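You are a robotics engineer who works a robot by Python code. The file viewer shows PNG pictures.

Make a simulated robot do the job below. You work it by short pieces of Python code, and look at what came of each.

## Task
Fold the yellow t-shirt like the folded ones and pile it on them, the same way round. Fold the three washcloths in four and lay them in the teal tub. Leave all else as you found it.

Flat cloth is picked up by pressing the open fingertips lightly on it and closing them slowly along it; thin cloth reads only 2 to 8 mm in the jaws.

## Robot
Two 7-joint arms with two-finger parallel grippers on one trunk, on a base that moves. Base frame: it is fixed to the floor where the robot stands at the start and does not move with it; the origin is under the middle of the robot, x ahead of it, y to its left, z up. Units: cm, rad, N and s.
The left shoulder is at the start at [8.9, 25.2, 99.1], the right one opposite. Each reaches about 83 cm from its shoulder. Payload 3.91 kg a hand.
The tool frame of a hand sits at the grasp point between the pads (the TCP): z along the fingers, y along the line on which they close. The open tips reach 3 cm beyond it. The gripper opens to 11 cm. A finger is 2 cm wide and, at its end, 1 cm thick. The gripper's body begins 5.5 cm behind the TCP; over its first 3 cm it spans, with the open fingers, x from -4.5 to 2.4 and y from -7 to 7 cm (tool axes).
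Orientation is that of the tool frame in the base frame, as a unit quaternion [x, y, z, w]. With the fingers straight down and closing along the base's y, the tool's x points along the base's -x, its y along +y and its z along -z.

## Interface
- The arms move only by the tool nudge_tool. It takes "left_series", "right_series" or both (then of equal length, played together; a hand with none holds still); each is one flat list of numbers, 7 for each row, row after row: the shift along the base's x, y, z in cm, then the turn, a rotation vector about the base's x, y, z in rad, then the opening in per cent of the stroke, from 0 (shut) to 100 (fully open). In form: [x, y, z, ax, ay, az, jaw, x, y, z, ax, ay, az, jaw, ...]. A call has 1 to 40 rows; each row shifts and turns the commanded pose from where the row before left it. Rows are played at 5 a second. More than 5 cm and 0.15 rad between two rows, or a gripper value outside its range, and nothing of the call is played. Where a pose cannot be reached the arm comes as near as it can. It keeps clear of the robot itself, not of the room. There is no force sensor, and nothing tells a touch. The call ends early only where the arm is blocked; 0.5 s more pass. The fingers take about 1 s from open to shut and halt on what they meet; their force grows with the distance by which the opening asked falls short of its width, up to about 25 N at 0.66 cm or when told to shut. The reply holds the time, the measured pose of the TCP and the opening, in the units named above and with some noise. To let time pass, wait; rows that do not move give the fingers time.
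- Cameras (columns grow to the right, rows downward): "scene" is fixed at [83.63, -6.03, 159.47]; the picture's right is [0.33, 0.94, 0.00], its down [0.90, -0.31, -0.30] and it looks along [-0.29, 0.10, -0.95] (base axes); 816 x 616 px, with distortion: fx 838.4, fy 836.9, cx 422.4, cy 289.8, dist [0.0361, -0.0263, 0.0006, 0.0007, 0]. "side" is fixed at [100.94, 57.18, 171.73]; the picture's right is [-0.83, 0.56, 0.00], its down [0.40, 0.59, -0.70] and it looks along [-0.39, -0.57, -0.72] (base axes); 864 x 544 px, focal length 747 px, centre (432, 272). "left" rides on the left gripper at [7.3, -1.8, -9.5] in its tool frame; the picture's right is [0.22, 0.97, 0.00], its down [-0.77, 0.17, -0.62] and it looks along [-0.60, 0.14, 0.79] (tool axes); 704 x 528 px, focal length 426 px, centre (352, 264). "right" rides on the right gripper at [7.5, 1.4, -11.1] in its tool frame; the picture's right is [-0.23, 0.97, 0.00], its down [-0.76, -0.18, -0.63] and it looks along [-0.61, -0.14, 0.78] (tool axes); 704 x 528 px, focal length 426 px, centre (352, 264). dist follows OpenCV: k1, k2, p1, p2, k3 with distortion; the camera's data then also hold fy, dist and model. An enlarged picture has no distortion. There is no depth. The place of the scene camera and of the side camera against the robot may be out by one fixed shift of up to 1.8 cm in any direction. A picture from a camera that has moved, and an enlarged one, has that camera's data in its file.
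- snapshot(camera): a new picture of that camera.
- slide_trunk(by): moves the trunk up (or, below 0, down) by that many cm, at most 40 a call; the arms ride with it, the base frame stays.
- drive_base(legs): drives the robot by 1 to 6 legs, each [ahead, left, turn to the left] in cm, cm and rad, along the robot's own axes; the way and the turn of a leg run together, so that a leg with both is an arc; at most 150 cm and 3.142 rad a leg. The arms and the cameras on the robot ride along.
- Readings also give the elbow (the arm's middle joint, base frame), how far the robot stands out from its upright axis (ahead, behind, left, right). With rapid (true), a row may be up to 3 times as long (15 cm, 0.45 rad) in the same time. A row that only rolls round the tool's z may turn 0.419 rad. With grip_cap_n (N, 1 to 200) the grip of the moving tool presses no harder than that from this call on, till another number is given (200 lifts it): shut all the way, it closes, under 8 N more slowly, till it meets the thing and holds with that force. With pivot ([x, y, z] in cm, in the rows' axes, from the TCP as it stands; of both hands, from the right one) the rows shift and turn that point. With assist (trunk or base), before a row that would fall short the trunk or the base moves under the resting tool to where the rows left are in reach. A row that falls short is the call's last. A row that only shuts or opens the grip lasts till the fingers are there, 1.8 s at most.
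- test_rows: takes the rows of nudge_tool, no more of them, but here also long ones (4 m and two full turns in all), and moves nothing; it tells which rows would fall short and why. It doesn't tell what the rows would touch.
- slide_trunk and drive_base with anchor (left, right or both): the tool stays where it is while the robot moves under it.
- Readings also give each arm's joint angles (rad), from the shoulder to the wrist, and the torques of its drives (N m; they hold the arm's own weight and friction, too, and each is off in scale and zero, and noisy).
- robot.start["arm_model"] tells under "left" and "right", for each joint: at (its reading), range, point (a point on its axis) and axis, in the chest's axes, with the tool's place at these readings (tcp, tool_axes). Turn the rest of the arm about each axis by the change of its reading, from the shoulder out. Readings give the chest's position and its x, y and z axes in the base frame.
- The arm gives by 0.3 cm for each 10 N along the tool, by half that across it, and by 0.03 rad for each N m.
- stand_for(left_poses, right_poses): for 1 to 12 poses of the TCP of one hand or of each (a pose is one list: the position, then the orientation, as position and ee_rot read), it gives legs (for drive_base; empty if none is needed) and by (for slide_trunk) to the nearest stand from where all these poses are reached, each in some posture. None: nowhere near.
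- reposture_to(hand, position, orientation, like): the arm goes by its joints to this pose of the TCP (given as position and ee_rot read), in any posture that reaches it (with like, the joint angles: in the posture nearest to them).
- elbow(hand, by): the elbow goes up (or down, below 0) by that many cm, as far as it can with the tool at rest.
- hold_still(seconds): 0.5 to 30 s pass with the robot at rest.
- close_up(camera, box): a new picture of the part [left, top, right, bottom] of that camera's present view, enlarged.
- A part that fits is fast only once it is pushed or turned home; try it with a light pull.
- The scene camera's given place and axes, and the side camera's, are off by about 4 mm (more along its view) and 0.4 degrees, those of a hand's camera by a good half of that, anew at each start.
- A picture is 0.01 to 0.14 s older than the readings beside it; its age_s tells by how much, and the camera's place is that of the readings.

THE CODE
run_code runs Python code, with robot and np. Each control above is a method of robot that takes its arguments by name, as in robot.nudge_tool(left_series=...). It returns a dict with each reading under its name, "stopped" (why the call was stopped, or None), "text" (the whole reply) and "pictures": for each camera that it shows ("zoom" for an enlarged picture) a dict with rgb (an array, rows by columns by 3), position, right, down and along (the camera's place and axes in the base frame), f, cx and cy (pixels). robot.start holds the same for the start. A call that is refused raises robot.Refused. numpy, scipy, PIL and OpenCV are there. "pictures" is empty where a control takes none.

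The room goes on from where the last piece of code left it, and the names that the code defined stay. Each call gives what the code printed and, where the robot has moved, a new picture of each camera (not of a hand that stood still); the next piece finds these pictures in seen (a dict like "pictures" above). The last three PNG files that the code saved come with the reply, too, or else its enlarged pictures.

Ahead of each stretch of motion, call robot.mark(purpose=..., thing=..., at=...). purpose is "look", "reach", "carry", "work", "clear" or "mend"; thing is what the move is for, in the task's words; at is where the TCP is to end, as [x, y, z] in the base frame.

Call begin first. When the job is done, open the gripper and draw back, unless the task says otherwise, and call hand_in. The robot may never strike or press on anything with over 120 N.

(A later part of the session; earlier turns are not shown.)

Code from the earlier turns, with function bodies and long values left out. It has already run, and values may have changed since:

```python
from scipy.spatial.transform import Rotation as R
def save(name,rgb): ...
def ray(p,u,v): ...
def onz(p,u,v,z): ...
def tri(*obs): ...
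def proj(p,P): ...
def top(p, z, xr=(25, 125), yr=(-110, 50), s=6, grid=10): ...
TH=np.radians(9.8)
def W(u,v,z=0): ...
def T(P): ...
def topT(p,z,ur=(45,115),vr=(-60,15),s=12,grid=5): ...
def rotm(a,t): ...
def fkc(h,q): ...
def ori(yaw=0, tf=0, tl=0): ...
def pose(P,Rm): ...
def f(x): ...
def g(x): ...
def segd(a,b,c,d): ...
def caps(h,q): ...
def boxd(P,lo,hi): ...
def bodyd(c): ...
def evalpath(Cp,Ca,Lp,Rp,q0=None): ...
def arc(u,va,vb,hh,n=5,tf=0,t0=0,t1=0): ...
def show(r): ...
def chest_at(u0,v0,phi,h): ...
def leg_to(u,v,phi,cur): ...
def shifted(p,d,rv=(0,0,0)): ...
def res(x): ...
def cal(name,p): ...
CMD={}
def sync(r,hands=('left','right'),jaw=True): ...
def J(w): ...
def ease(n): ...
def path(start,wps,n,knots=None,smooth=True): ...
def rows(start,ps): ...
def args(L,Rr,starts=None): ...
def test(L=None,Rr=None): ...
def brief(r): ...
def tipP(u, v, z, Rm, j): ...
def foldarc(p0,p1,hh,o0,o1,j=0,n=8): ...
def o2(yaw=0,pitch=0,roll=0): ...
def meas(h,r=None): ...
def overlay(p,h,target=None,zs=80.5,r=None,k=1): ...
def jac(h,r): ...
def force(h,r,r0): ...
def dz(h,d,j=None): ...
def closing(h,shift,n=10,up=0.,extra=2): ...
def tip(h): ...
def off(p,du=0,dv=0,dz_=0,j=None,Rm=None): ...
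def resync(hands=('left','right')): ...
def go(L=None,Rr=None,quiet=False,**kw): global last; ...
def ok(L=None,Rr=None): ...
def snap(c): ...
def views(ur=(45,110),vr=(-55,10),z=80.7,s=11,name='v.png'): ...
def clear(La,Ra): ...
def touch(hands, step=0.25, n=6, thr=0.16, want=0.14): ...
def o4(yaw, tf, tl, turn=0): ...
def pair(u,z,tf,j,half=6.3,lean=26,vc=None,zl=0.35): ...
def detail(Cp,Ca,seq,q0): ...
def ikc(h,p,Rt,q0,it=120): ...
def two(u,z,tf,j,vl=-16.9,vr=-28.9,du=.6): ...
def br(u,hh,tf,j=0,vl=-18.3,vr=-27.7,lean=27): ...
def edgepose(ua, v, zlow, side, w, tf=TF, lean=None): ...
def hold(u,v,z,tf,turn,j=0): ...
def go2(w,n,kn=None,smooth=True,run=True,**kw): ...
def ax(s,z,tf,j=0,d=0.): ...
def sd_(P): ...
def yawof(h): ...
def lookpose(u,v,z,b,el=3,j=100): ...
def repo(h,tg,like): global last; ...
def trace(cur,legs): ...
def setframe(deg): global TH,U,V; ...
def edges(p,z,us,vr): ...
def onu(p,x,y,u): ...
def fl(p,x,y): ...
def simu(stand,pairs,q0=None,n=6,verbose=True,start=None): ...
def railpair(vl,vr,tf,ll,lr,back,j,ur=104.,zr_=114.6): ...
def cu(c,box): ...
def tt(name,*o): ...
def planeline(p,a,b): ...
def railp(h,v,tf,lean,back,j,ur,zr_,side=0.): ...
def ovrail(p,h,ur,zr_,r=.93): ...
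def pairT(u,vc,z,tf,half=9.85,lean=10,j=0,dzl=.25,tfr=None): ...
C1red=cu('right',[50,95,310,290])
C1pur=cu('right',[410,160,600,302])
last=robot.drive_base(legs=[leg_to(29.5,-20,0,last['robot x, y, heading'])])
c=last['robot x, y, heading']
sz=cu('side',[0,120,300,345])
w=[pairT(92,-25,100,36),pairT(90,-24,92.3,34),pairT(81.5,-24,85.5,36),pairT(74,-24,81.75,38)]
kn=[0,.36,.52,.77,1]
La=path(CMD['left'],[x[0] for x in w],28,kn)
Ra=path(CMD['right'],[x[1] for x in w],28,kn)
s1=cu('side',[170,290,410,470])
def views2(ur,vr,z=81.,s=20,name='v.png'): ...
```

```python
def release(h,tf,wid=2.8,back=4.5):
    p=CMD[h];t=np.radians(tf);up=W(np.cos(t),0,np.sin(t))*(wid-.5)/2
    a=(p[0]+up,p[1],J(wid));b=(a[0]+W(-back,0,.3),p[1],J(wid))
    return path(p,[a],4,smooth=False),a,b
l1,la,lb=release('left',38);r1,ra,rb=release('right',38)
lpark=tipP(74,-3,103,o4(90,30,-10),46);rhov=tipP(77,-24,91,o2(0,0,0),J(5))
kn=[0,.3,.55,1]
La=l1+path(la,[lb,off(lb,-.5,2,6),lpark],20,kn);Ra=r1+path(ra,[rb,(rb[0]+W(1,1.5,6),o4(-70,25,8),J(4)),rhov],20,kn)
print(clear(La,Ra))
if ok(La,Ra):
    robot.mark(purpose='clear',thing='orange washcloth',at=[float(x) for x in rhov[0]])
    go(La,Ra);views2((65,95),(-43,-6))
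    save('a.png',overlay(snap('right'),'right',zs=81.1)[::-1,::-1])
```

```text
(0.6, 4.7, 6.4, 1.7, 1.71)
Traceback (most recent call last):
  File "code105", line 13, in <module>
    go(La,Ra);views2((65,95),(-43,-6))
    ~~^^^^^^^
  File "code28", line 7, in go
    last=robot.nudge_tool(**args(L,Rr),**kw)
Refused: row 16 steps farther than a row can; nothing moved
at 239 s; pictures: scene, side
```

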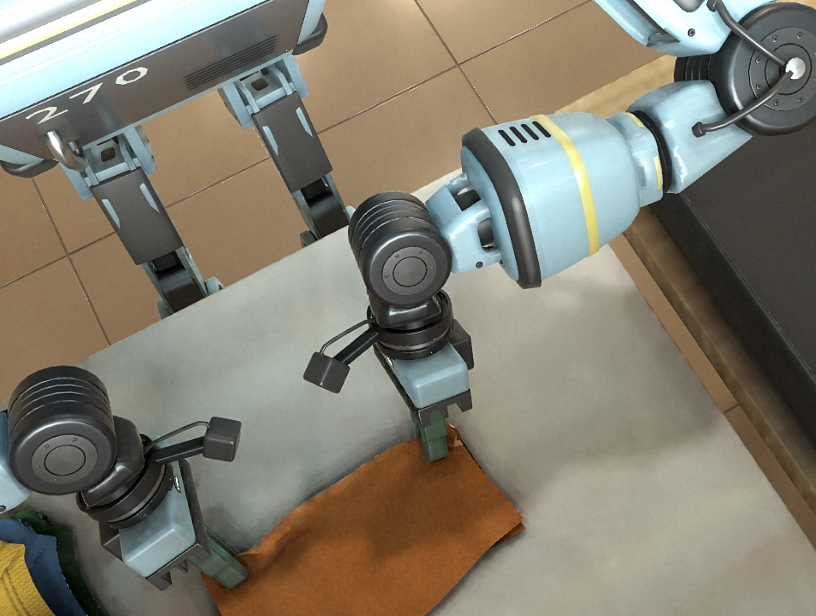

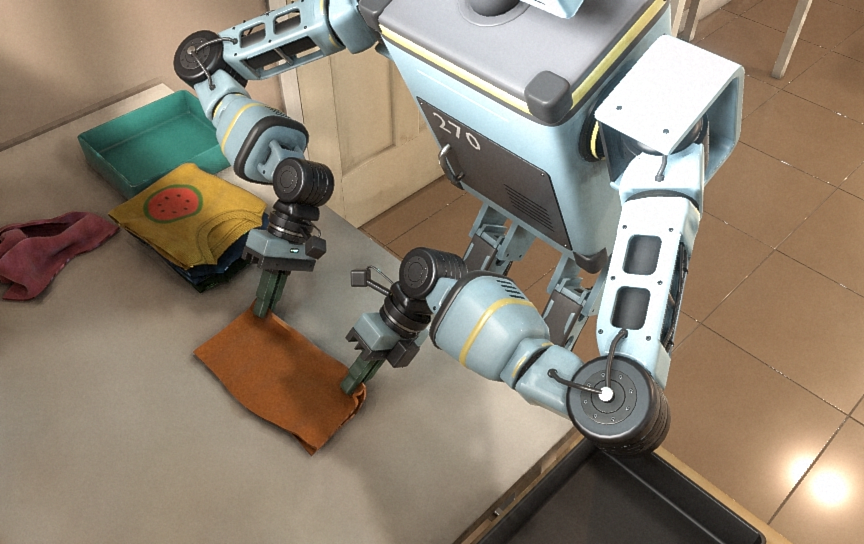

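```python
def steps(st,Ls):
    P=[st]+Ls
    return round(max(np.linalg.norm(b[0]-a[0]) for a,b in zip(P,P[1:])),2),round(max(R.from_matrix(b[1]@a[1].T).magnitude() for a,b in zip(P,P[1:])),3)
lpark=tipP(80,-2,103,o4(90,25,-10),46)
kn=[0,.2,.45,1]
La=l1+path(la,[lb,(lb[0]+W(.5,2,6),o4(90,30,-10),35),lpark],26,kn);Ra=r1+path(ra,[rb,(rb[0]+W(1.5,1.5,6),o4(-65,24,8),J(4)),rhov],26,kn)
print(clear(La,Ra),steps(CMD['right'],Ra))
if ok(La,Ra):
    robot.mark(purpose='clear',thing='orange washcloth',at=[float(x) for x in rhov[0]])
    go(La,Ra);views2((65,95),(-43,-6))
    save('a.png',overlay(snap('right'),'right',zs=81.1)[::-1,::-1])
```

```text
(0.1, 4.8, 9.2, 1.7, 1.56) (1.66, 0.113)
t 246.6 stopped None
left T [ 78.76  -1.42 105.58] err [ 0.01  0.06 -0.1 ] rot 0.006 w 5.05 tq [13.87, 0.58, 8.54, 0.19, -0.12, -0.37, 0.11]
right T [ 76.93 -23.9   93.94] err [-0.07  0.1  -0.06] rot 0.005 w 4.99 tq [25.01, 0.55, 6.99, -0.37, 0.05, -0.01, 0.01]
at 247 s; pictures: scene, right, left, side, v.png, a.png
```

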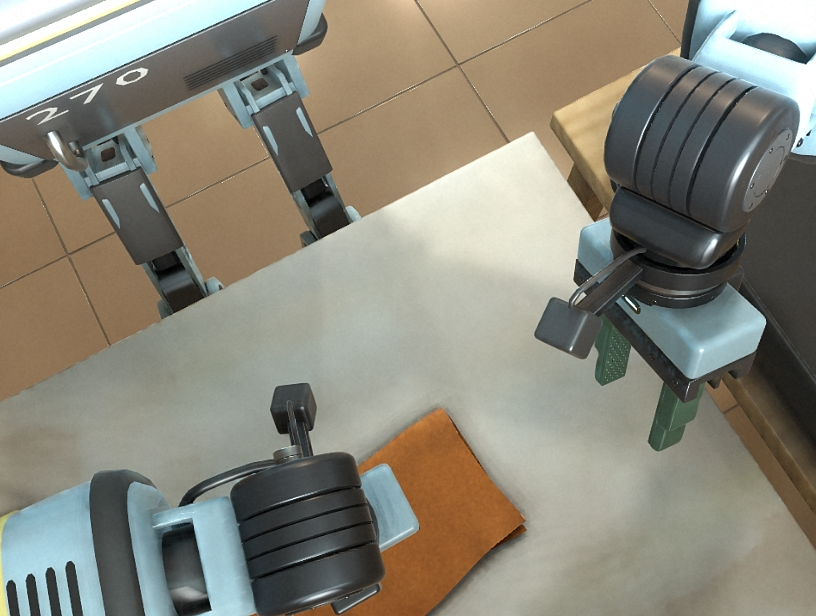

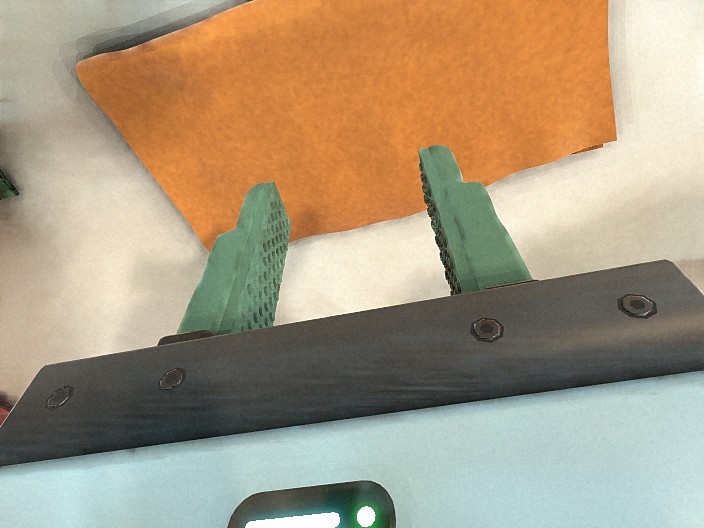

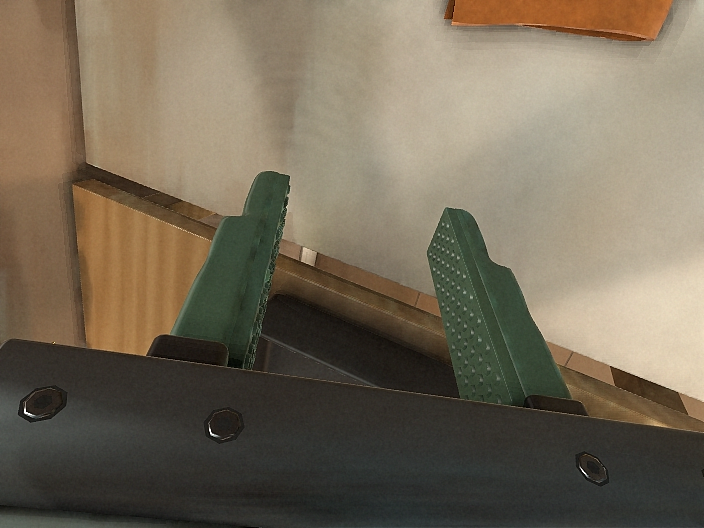

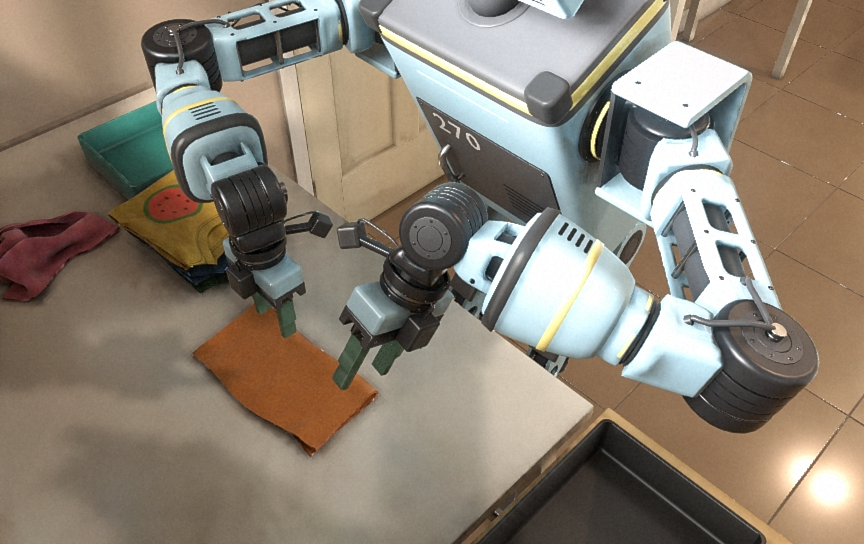

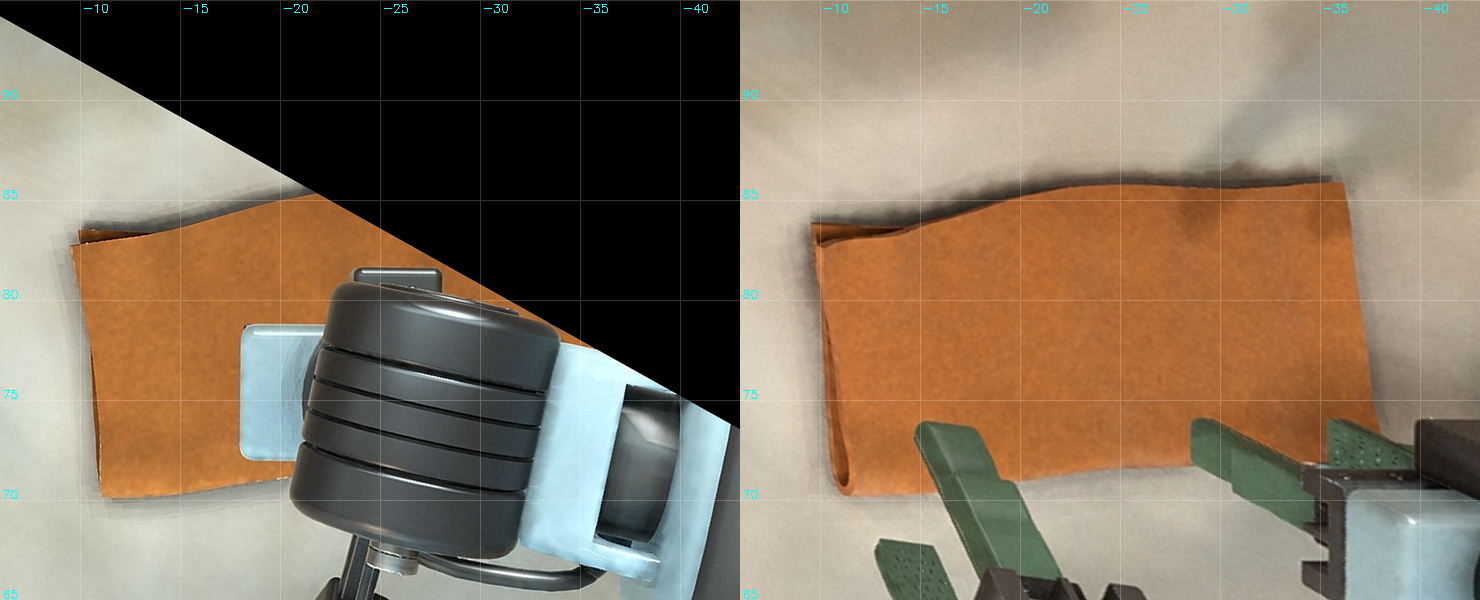

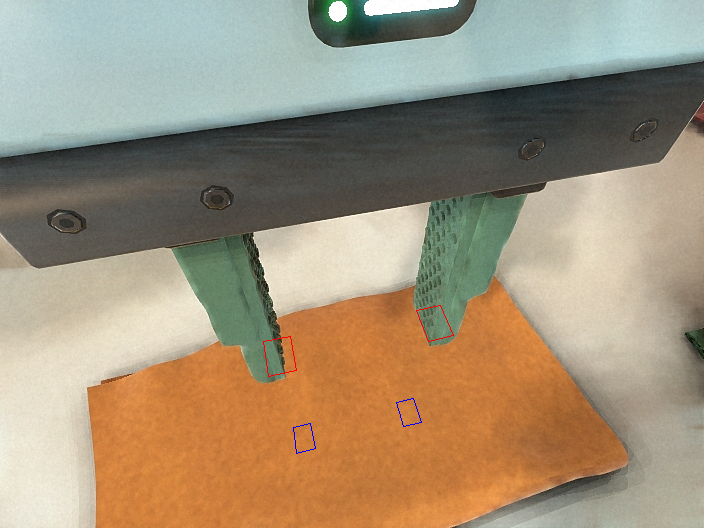

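```python
p=seen['right']
save('a.png',topT(p,81.1,(65,95),(-43,-6),20))
for q in[(77,66),(616,140),(208,251),(608,0)]:print(T(onz(p,*q,81.1)).round(2))
```

```text
[ 71.81 -37.27  81.1 ]
[82.73 -8.97 81.1 ]
[ 84.69 -35.88  81.1 ]
[ 75.13 -10.39  81.1 ]
at 247 s; pictures: a.png
```

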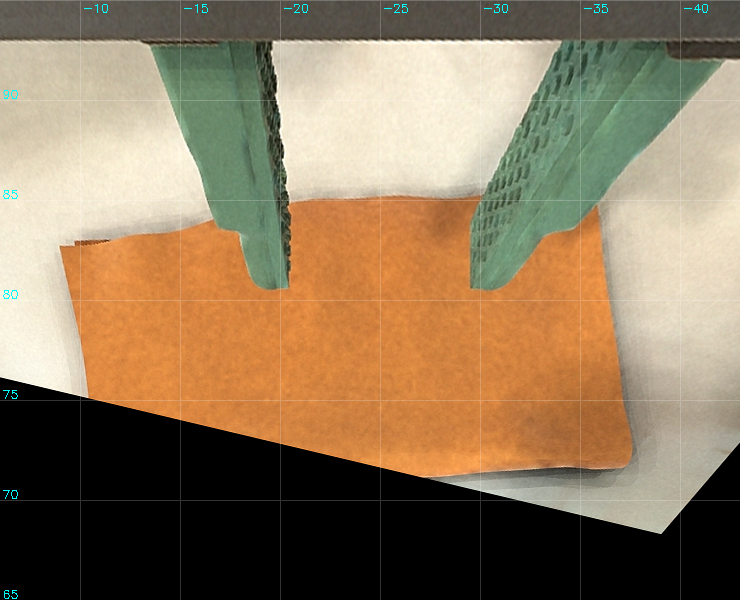

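```python
g=tipP(78.6,-23.5,81.5,o2(6,0,0),J(5))
Ra=path(CMD['right'],[off(g,0,0,2.5),g],9)
robot.mark(purpose='reach',thing='orange washcloth',at=[float(x) for x in g[0]])
if ok(None,Ra):
    go(None,Ra);rf=last
    up=touch(['right'],n=7);print(up)
```

```text
t 248.7 stopped None
left T [ 78.76  -1.43 105.58] err [ 0.01  0.05 -0.1 ] rot 0.006 w 5.05 tq [14.22, 0.72, 8.5, 0.02, -0.05, -0.31, 0.07]
right T [ 78.56 -23.42  84.42] err [-0.04  0.08 -0.08] rot 0.002 w 4.99 tq [25.28, -0.32, 6.32, 0.38, -0.05, -0.06, 0.06]
right tipz 81.25 lag -0.03 F -0.1
right tipz 81.0 lag -0.04 F 0.4
right tipz 80.75 lag -0.01 F 0.8
right tipz 80.5 lag 0.06 F 2.9
right tipz 80.25 lag 0.2 F 6.7
{'right': 0.03000000000000283}
at 251 s; pictures: scene, right, side
```

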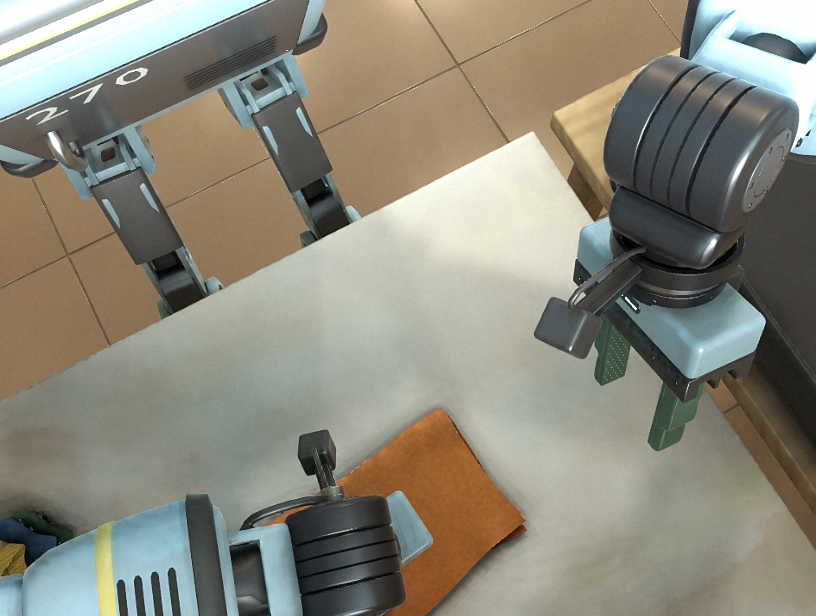

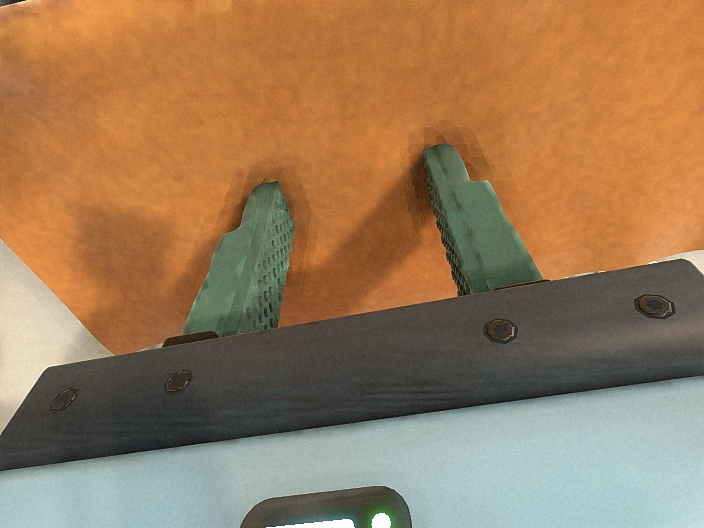

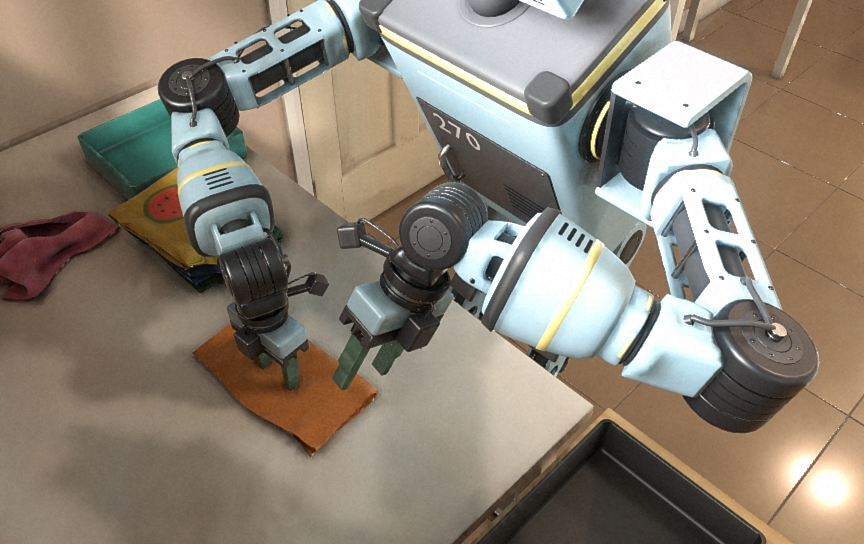

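```python
robot.mark(purpose='work',thing='orange washcloth',at=[float(x) for x in CMD['right'][0]])
go(None,closing('right',[0,0,0],n=12,up=.05,extra=3));print(force('right',last,rf).round(1))
s1=cu('side',[170,290,410,470]);save('a.png',s1['rgb'])
```

```text
t 261.0 stopped None
left T [ 78.71  -1.42 105.59] err [-0.04  0.06 -0.09] rot 0.006 w 5.05 tq [14.13, 0.46, 8.66, 0.03, -0.03, -0.27, 0.07]
right T [ 78.61 -23.4   83.63] err [0.01 0.1  0.33] rot 0.008 w 0.93 tq [20.39, 0.23, 3.78, 0.37, 0.03, 0.02, -0.02]
[1.1 0.2 9.3]
at 261 s; pictures: scene, right, side, a.png
```

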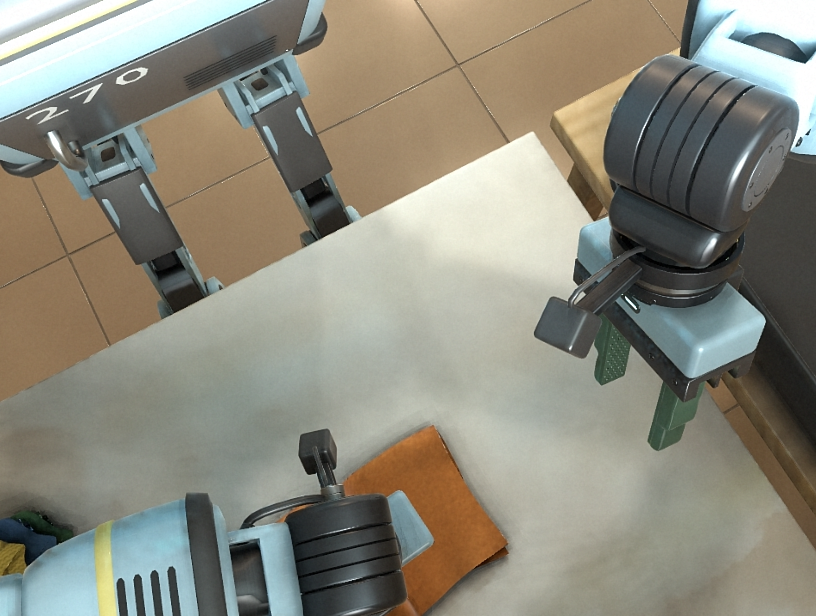

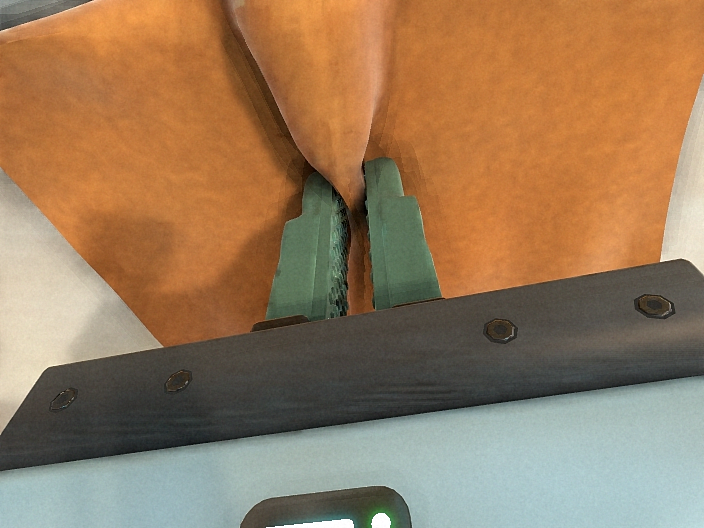

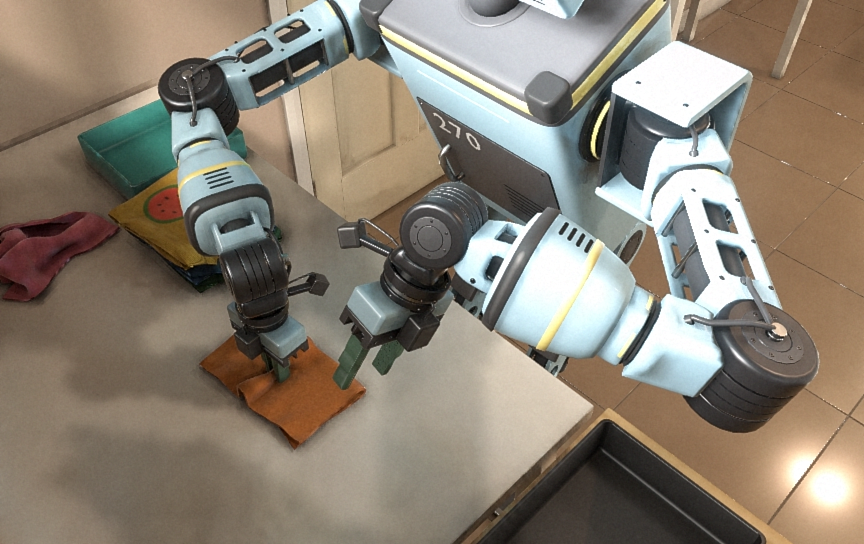

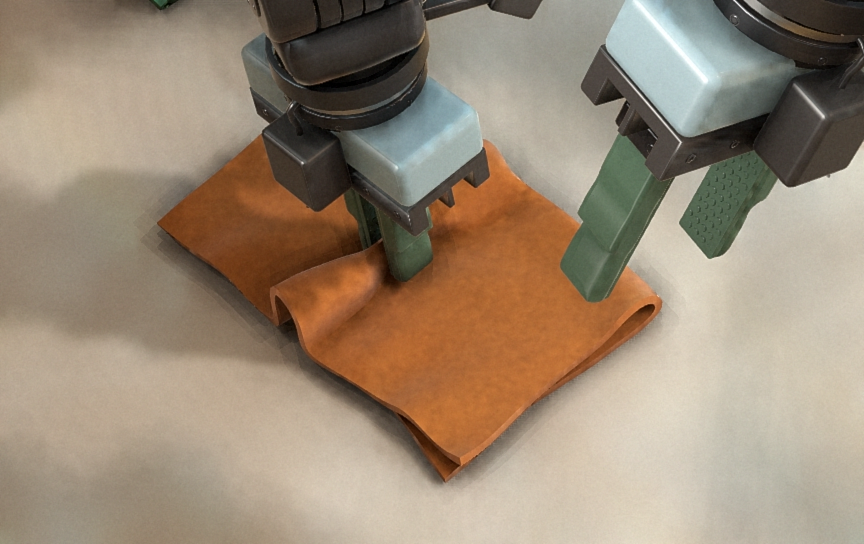

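```python
w=[tipP(78.6,-23.5,92,o2(6,0,0),0),tipP(77.5,-25,99,o2(-5,0,0),0),tipP(75,-33,103,o4(-35,3,0),0)]
Ra=path(CMD['right'],w,18,[0,.45,.72,1])
print(clear(None,Ra),steps(CMD['right'],Ra))
robot.mark(purpose='carry',thing='orange washcloth',at=[float(x) for x in W(62,-80.7,85)])
if ok(None,Ra):
    go(None,Ra)
    s1=cu('side',[130,190,370,370]);save('a.png',s1['rgb'])
```

```text
(0.0, 8.9, 16.2, 1.55, 1.66) (2.18, 0.124)
t 265.1 stopped None
left T [ 78.75  -1.41 105.58] err [-0.    0.06 -0.1 ] rot 0.006 w 5.05 tq [14.0, 0.15, 8.73, -0.07, -0.06, -0.23, 0.09]
right T [ 74.83 -32.93 105.98] err [-0.02  0.07 -0.02] rot 0.003 w 0.9 tq [22.88, -0.11, 6.76, -1.93, 0.07, 0.03, 0.12]
at 265 s; pictures: scene, right, side, a.png
```

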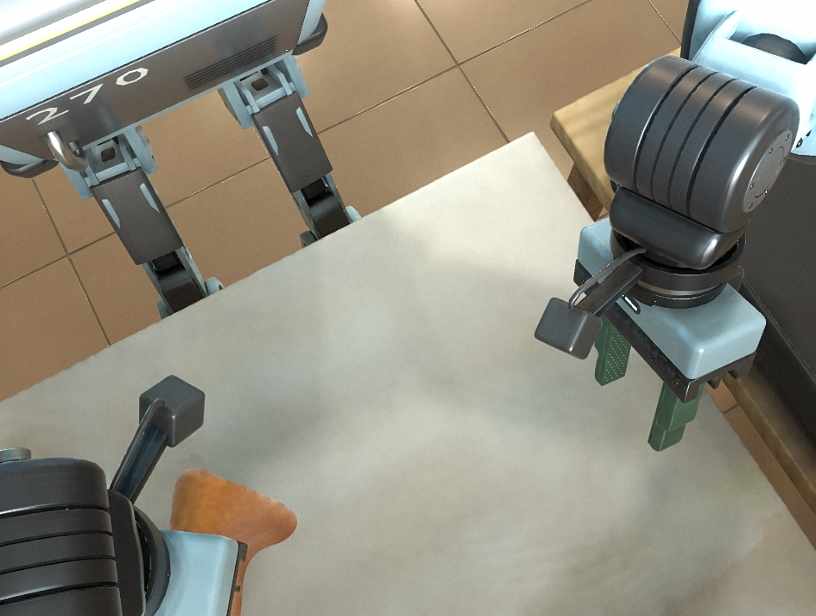

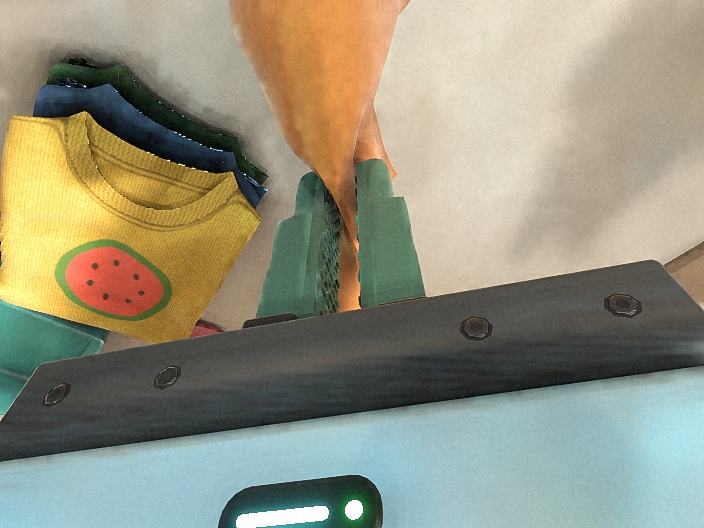

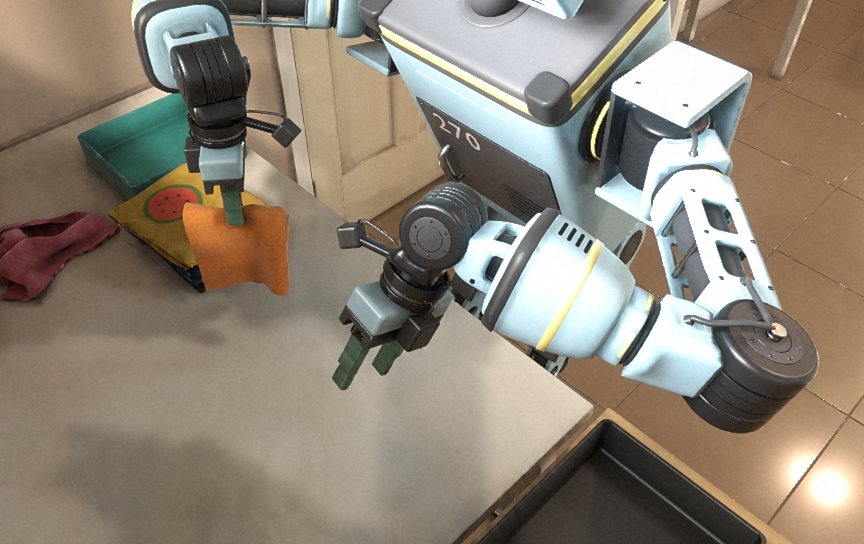

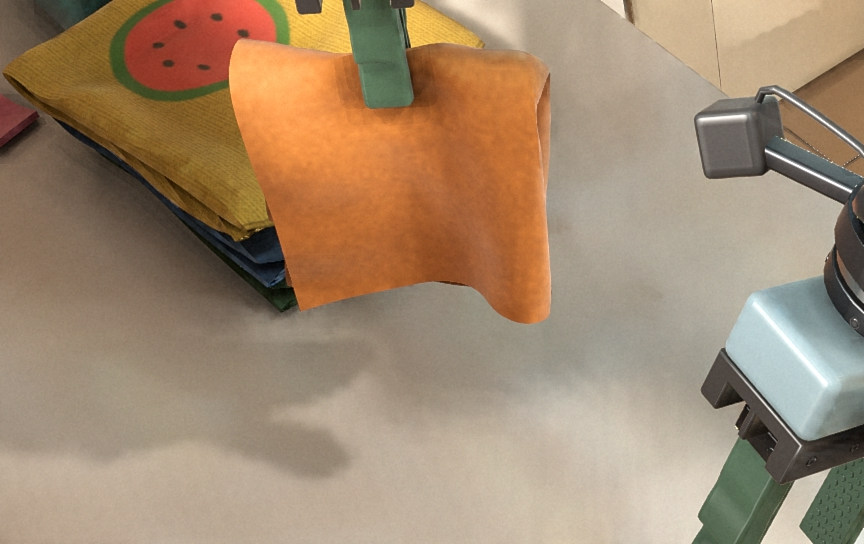

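```python
hv=tipP(77,-80.7,100.5,o4(-90,20,0),0)
w=[tipP(76,-58,103,o4(-68,10,0),0),hv]
Ra=path(CMD['right'],w,18)
print(clear(None,Ra),steps(CMD['right'],Ra));simu(None,[(None,w[0]),(None,hv),(None,tipP(60.5,-80.7,82.2,o4(-90,20,0),0))])
if ok(None,Ra):
    go(None,Ra);print(T(last['right_elbow']))
    s1=cu('side',[40,40,280,220]);save('a.png',s1['rgb'])
    save('b.png',np.hstack([topT(snap('right'),86.9,(45,85),(-100,-62),16),topT(cal('side',s1),86.9,(45,85),(-100,-62),16)]))
```

```text
(0.0, 18.3, 16.1, 1.57, 1.65) (3.63, 0.083)
0 err 0.0 arms 20.9 body 16.1 w6 1.65 minElbV -76 EL [ 59.  29. 115.] ER [ 48. -76. 118.] q4 2.14 1.99 q7 -0.4 -1.2
1 err 0.0 arms 38.4 body 16.1 w6 1.59 minElbV -78 EL [ 59.  29. 115.] ER [ 39. -78. 116.] q4 2.14 1.57 q7 -0.4 -1.6
2 err 0.0 arms 38.4 body 16.1 w6 1.49 minElbV -78 EL [ 59.  29. 115.] ER [ 25. -77. 115.] q4 2.14 1.91 q7 -0.4 -1.6
t 270.4 stopped None
left T [ 78.76  -1.43 105.58] err [ 0.01  0.05 -0.1 ] rot 0.006 w 5.05 tq [14.26, 0.11, 8.7, -0.17, -0.05, -0.27, 0.1]
right T [ 75.93 -80.63 103.29] err [-0.04  0.07 -0.03] rot 0.005 w 0.87 tq [11.82, 0.07, 7.43, -0.19, -0.04, -0.36, 0.2]
[ 39.06 -78.2  116.31]
at 271 s; pictures: scene, right, side, a.png, b.png
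```

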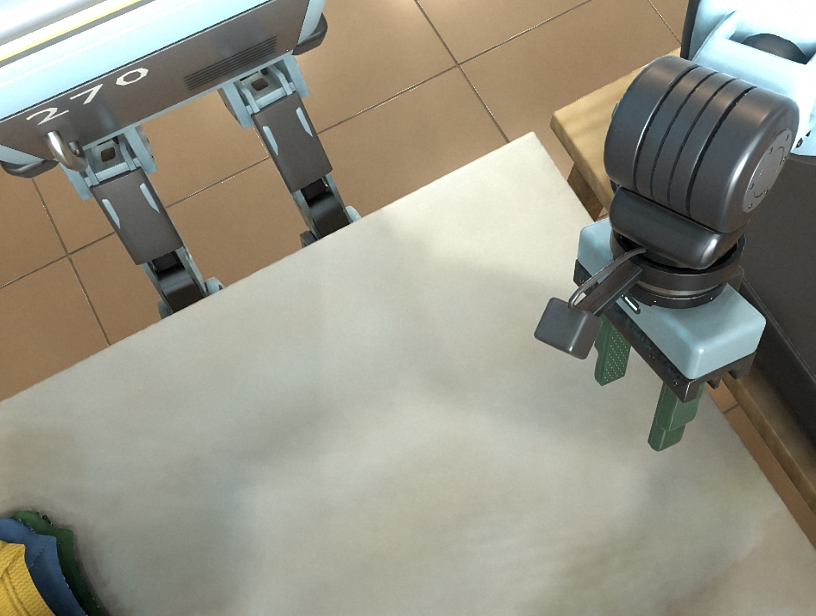

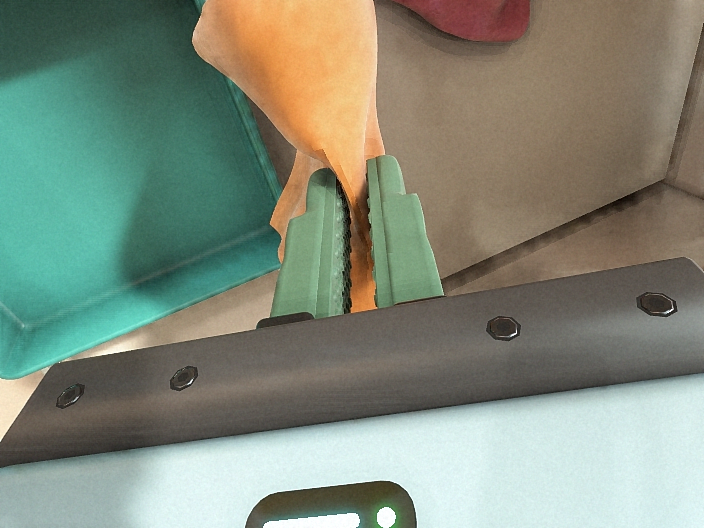

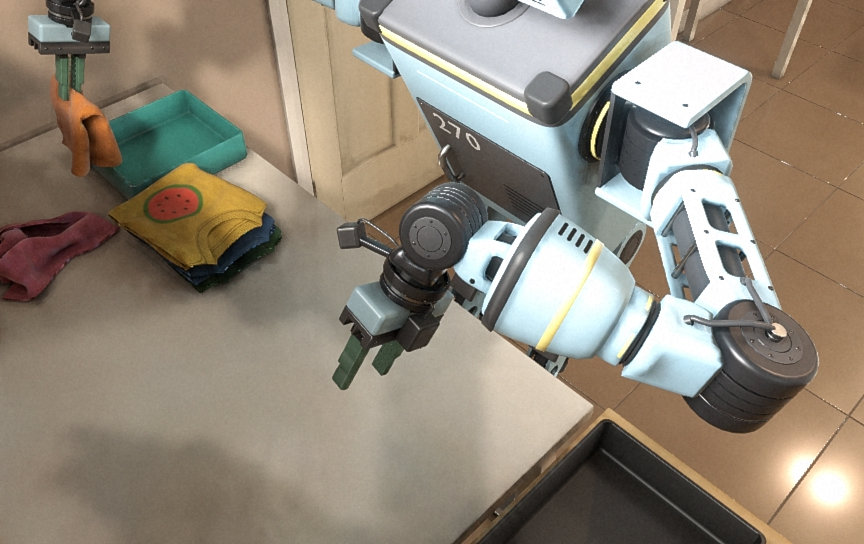

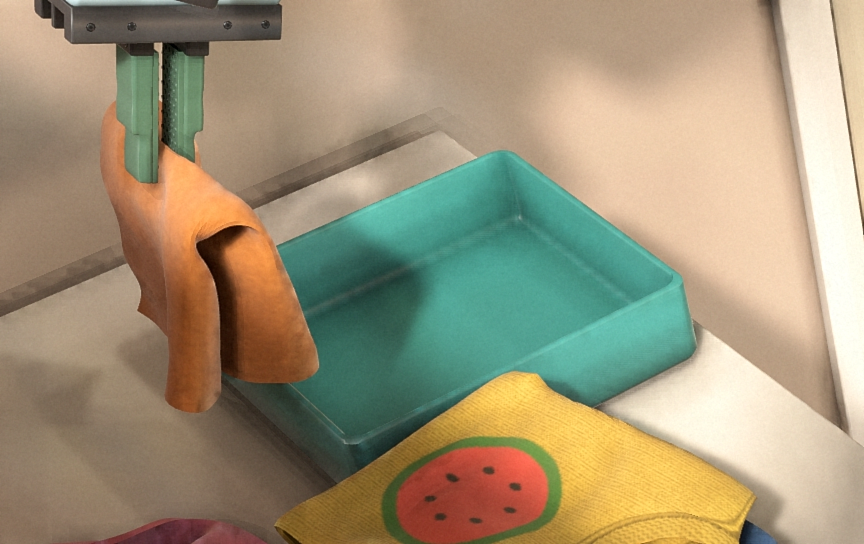

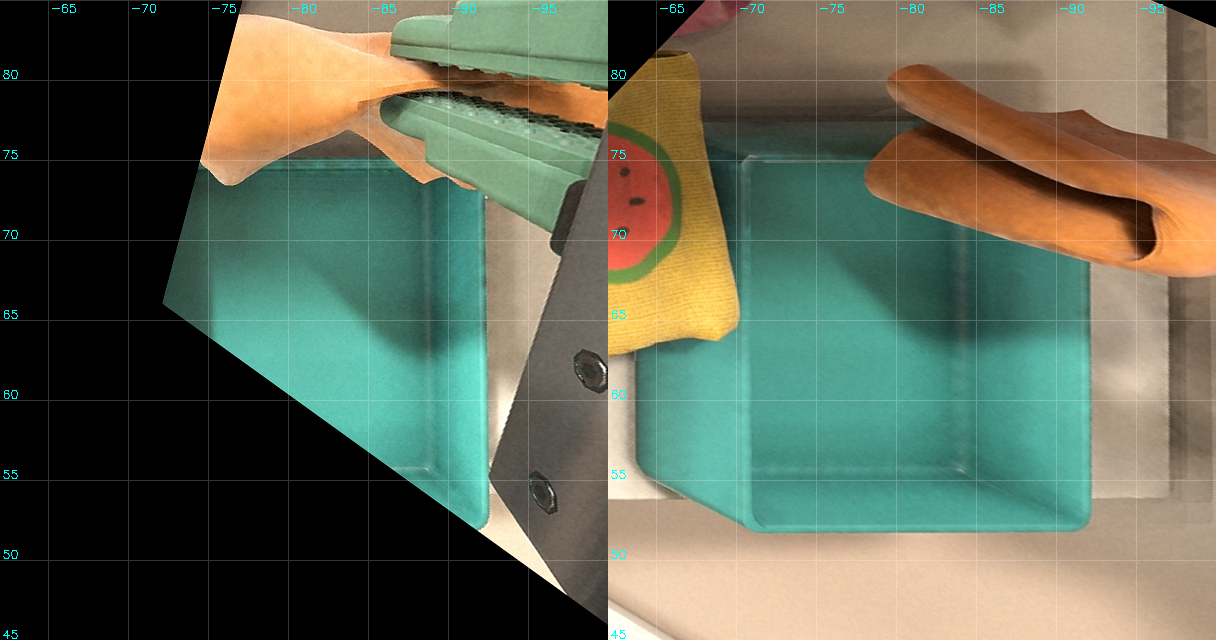

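```python
p=seen['right'];ps=cal('side',s1)
tt('floor corner',(p,22,329),(ps,519,217))
a=proj(p,W(55.6,-88.8,86.9));b=proj(ps,W(55.6,-84.0,86.9));tt('floor corner2',(p,*a),(ps,*b))
a=proj(p,W(52.3,-91.8,86.9));b=proj(ps,W(52.2,-91.6,86.9));tt('rim corner',(p,*a),(ps,*b))
def tubp(u,z,tf,j=0,v=-81.): return tipP(u,v,z,o4(-90,tf,0),j)
w=[tubp(80.5,99,20),tubp(79,96.3,22),tubp(72,93,28),tubp(65,87,28),tubp(60.5,82.7,20)]
Ra=path(CMD['right'],w,26)
def bodylow(P):
    # lowest clearance of the gripper body over the front rim (u 51.8..52.6, z 86.9)
    c=[T(P[0]+P[1]@[0,y,-z]) for y in np.linspace(-7,7,29) for z in(5.5,7,8.5,11)]
    return min([x[2]-86.9 for x in c if 51.2<x[0]<53.2] or [9])
print(clear(None,Ra),steps(CMD['right'],Ra),[round(bodylow(x),1) for x in Ra[-8:]])
```

```text
floor corner [ 52.14 -91.93  81.59] [0.12, 0.12]
floor corner2 [ 52.16 -91.83  81.59] [0.07, 0.07]
rim corner [ 52.03 -92.02  86.6 ] [0.03, 0.03]
(0.0, 38.4, 16.1, 1.44, 1.49) (1.99, 0.024) [6.5, 4.6, 2.8, 2.3, 2.0, 1.7, 1.7, 1.6]
at 271 s; pictures: none, as the robot has not moved
```

```python
robot.mark(purpose='carry',thing='orange washcloth',at=[float(x) for x in w[-1][0]])
if ok(None,Ra):
    go(None,Ra)
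    s1=cu('side',[40,40,280,220]);save('a.png',s1['rgb'])
```

```text
t 277.4 stopped None
left T [ 78.75  -1.42 105.58] err [-0.    0.05 -0.1 ] rot 0.006 w 5.05 tq [14.29, 0.55, 8.52, -0.08, -0.02, -0.27, 0.12]
right T [ 59.54 -80.97  85.49] err [ 0.06  0.03 -0.03] rot 0.004 w 0.87 tq [0.38, 2.68, 6.4, 0.23, -0.03, -0.18, 0.05]
at 277 s; pictures: scene, right, side, a.png
```

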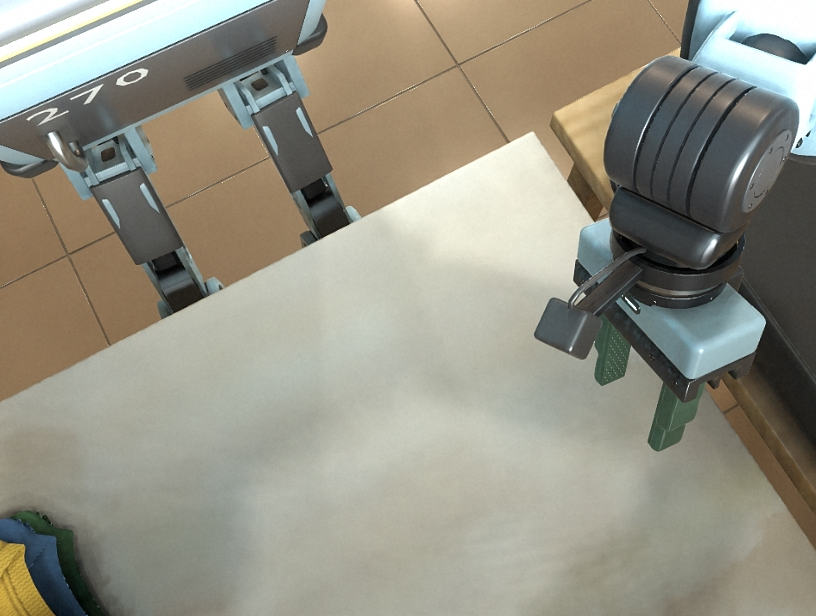

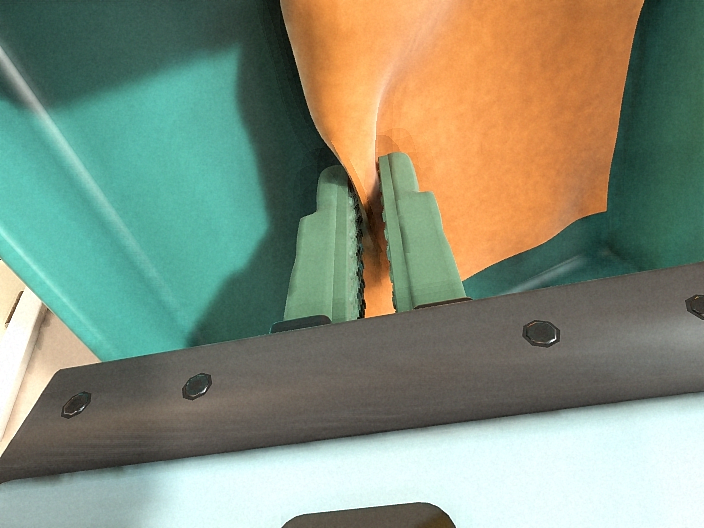

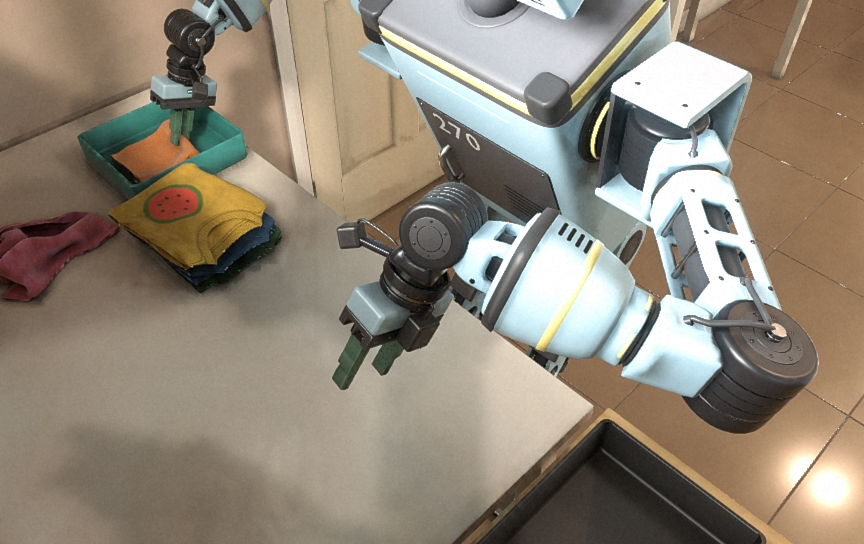

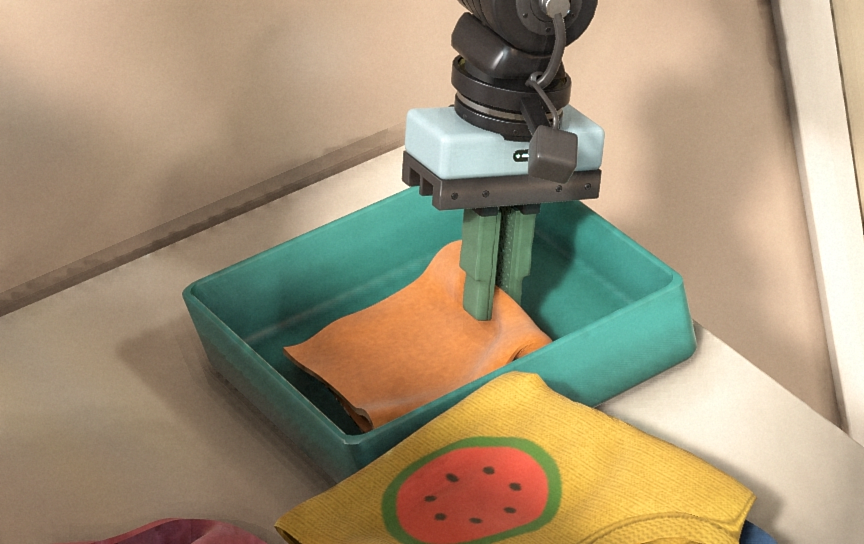

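```python
print('table corner',T(onz(p,665,180,80.3)).round(1))
sc=cu('scene',[130,0,400,330]);sd=cu('side',[420,200,660,400])
save('a.png',sc['rgb']);save('b.png',sd['rgb'])
PL=(109.3,114.05)
def purple(back,j,tfl=40,tfr=55,ll=22,lr=-2): return railp('left',-78.5,tfl,ll,back,j,*PL),railp('right',-98.7,tfr,lr,back,j,*PL)
q0={'left':np.array([2.1,.76,-1.28,1.6,-1.33,1.5,-.4]),'right':np.array([2.1,.76,-1.28,1.6,-1.33,1.5,-.7])}
for st in[(31,-60,-10,17),(31,-60,-20,17),(31,-62,-25,22),(31,-66,-10,22),(33,-62,-15,22)]:
    print(st);simu(st,[purple(14,46,ll=30,lr=-10),purple(-.55,46,ll=30,lr=-10)],q0=q0)
```

```text
table corner [ 120.9 -106.9   80.3]
(31, -60, -10, 17)
0 err 0.0 arms 8.6 body 11.6 w6 1.49 minElbV -111 EL [ 72. -44. 127.] ER [  55. -109.  123.] q4 0.84 1.46 q7 -0.7 -0.9
1 err 1.6 arms 7.0 body 10.9 w6 1.20 minElbV -108 EL [ 69. -54. 122.] ER [  62. -101.  120.] q4 0.05 0.85 q7 -1.3 -1.1
(31, -60, -20, 17)
0 err 0.0 arms 8.6 body 16.1 w6 1.48 minElbV -113 EL [ 77. -42. 126.] ER [  53. -106.  124.] q4 1.16 1.22 q7 -0.5 -0.9
1 err 1.9 arms 7.1 body 12.5 w6 1.21 minElbV -105 EL [ 78. -45. 120.] ER [ 61. -88. 120.] q4 0.85 0.05 q7 -0.8 -1.6
(31, -62, -25, 22)
0 err 0.0 arms 8.6 body 17.5 w6 1.47 minElbV -116 EL [ 79. -40. 128.] ER [  52. -106.  127.] q4 1.41 1.14 q7 -0.4 -0.9
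1 err 5.3 arms 7.4 body 13.3 w6 1.19 minElbV -104 EL [ 80. -43. 122.] ER [ 58. -95. 124.] q4 1.1 0.43 q7 -0.6 -1.2
(31, -66, -10, 22)
0 err 0.0 arms 8.6 body 17.2 w6 1.47 minElbV -116 EL [ 73. -43. 129.] ER [  57. -113.  127.] q4 1.15 1.53 q7 -0.6 -0.7
1 err 0.0 arms 6.9 body 15.5 w6 1.19 minElbV -112 EL [ 73. -49. 123.] ER [  63. -104.  123.] q4 0.65 0.89 q7 -1.0 -0.9
(33, -62, -15, 22)
0 err 0.0 arms 8.6 body 18.0 w6 1.47 minElbV -114 EL [ 77. -41. 129.] ER [  55. -111.  127.] q4 1.26 1.5 q7 -0.5 -0.8
1 err 0.0 arms 6.9 body 17.2 w6 1.14 minElbV -110 EL [ 78. -44. 123.] ER [  62. -102.  123.] q4 0.89 0.83 q7 -0.7 -1.0
at 277 s; pictures: a.png, b.png
```

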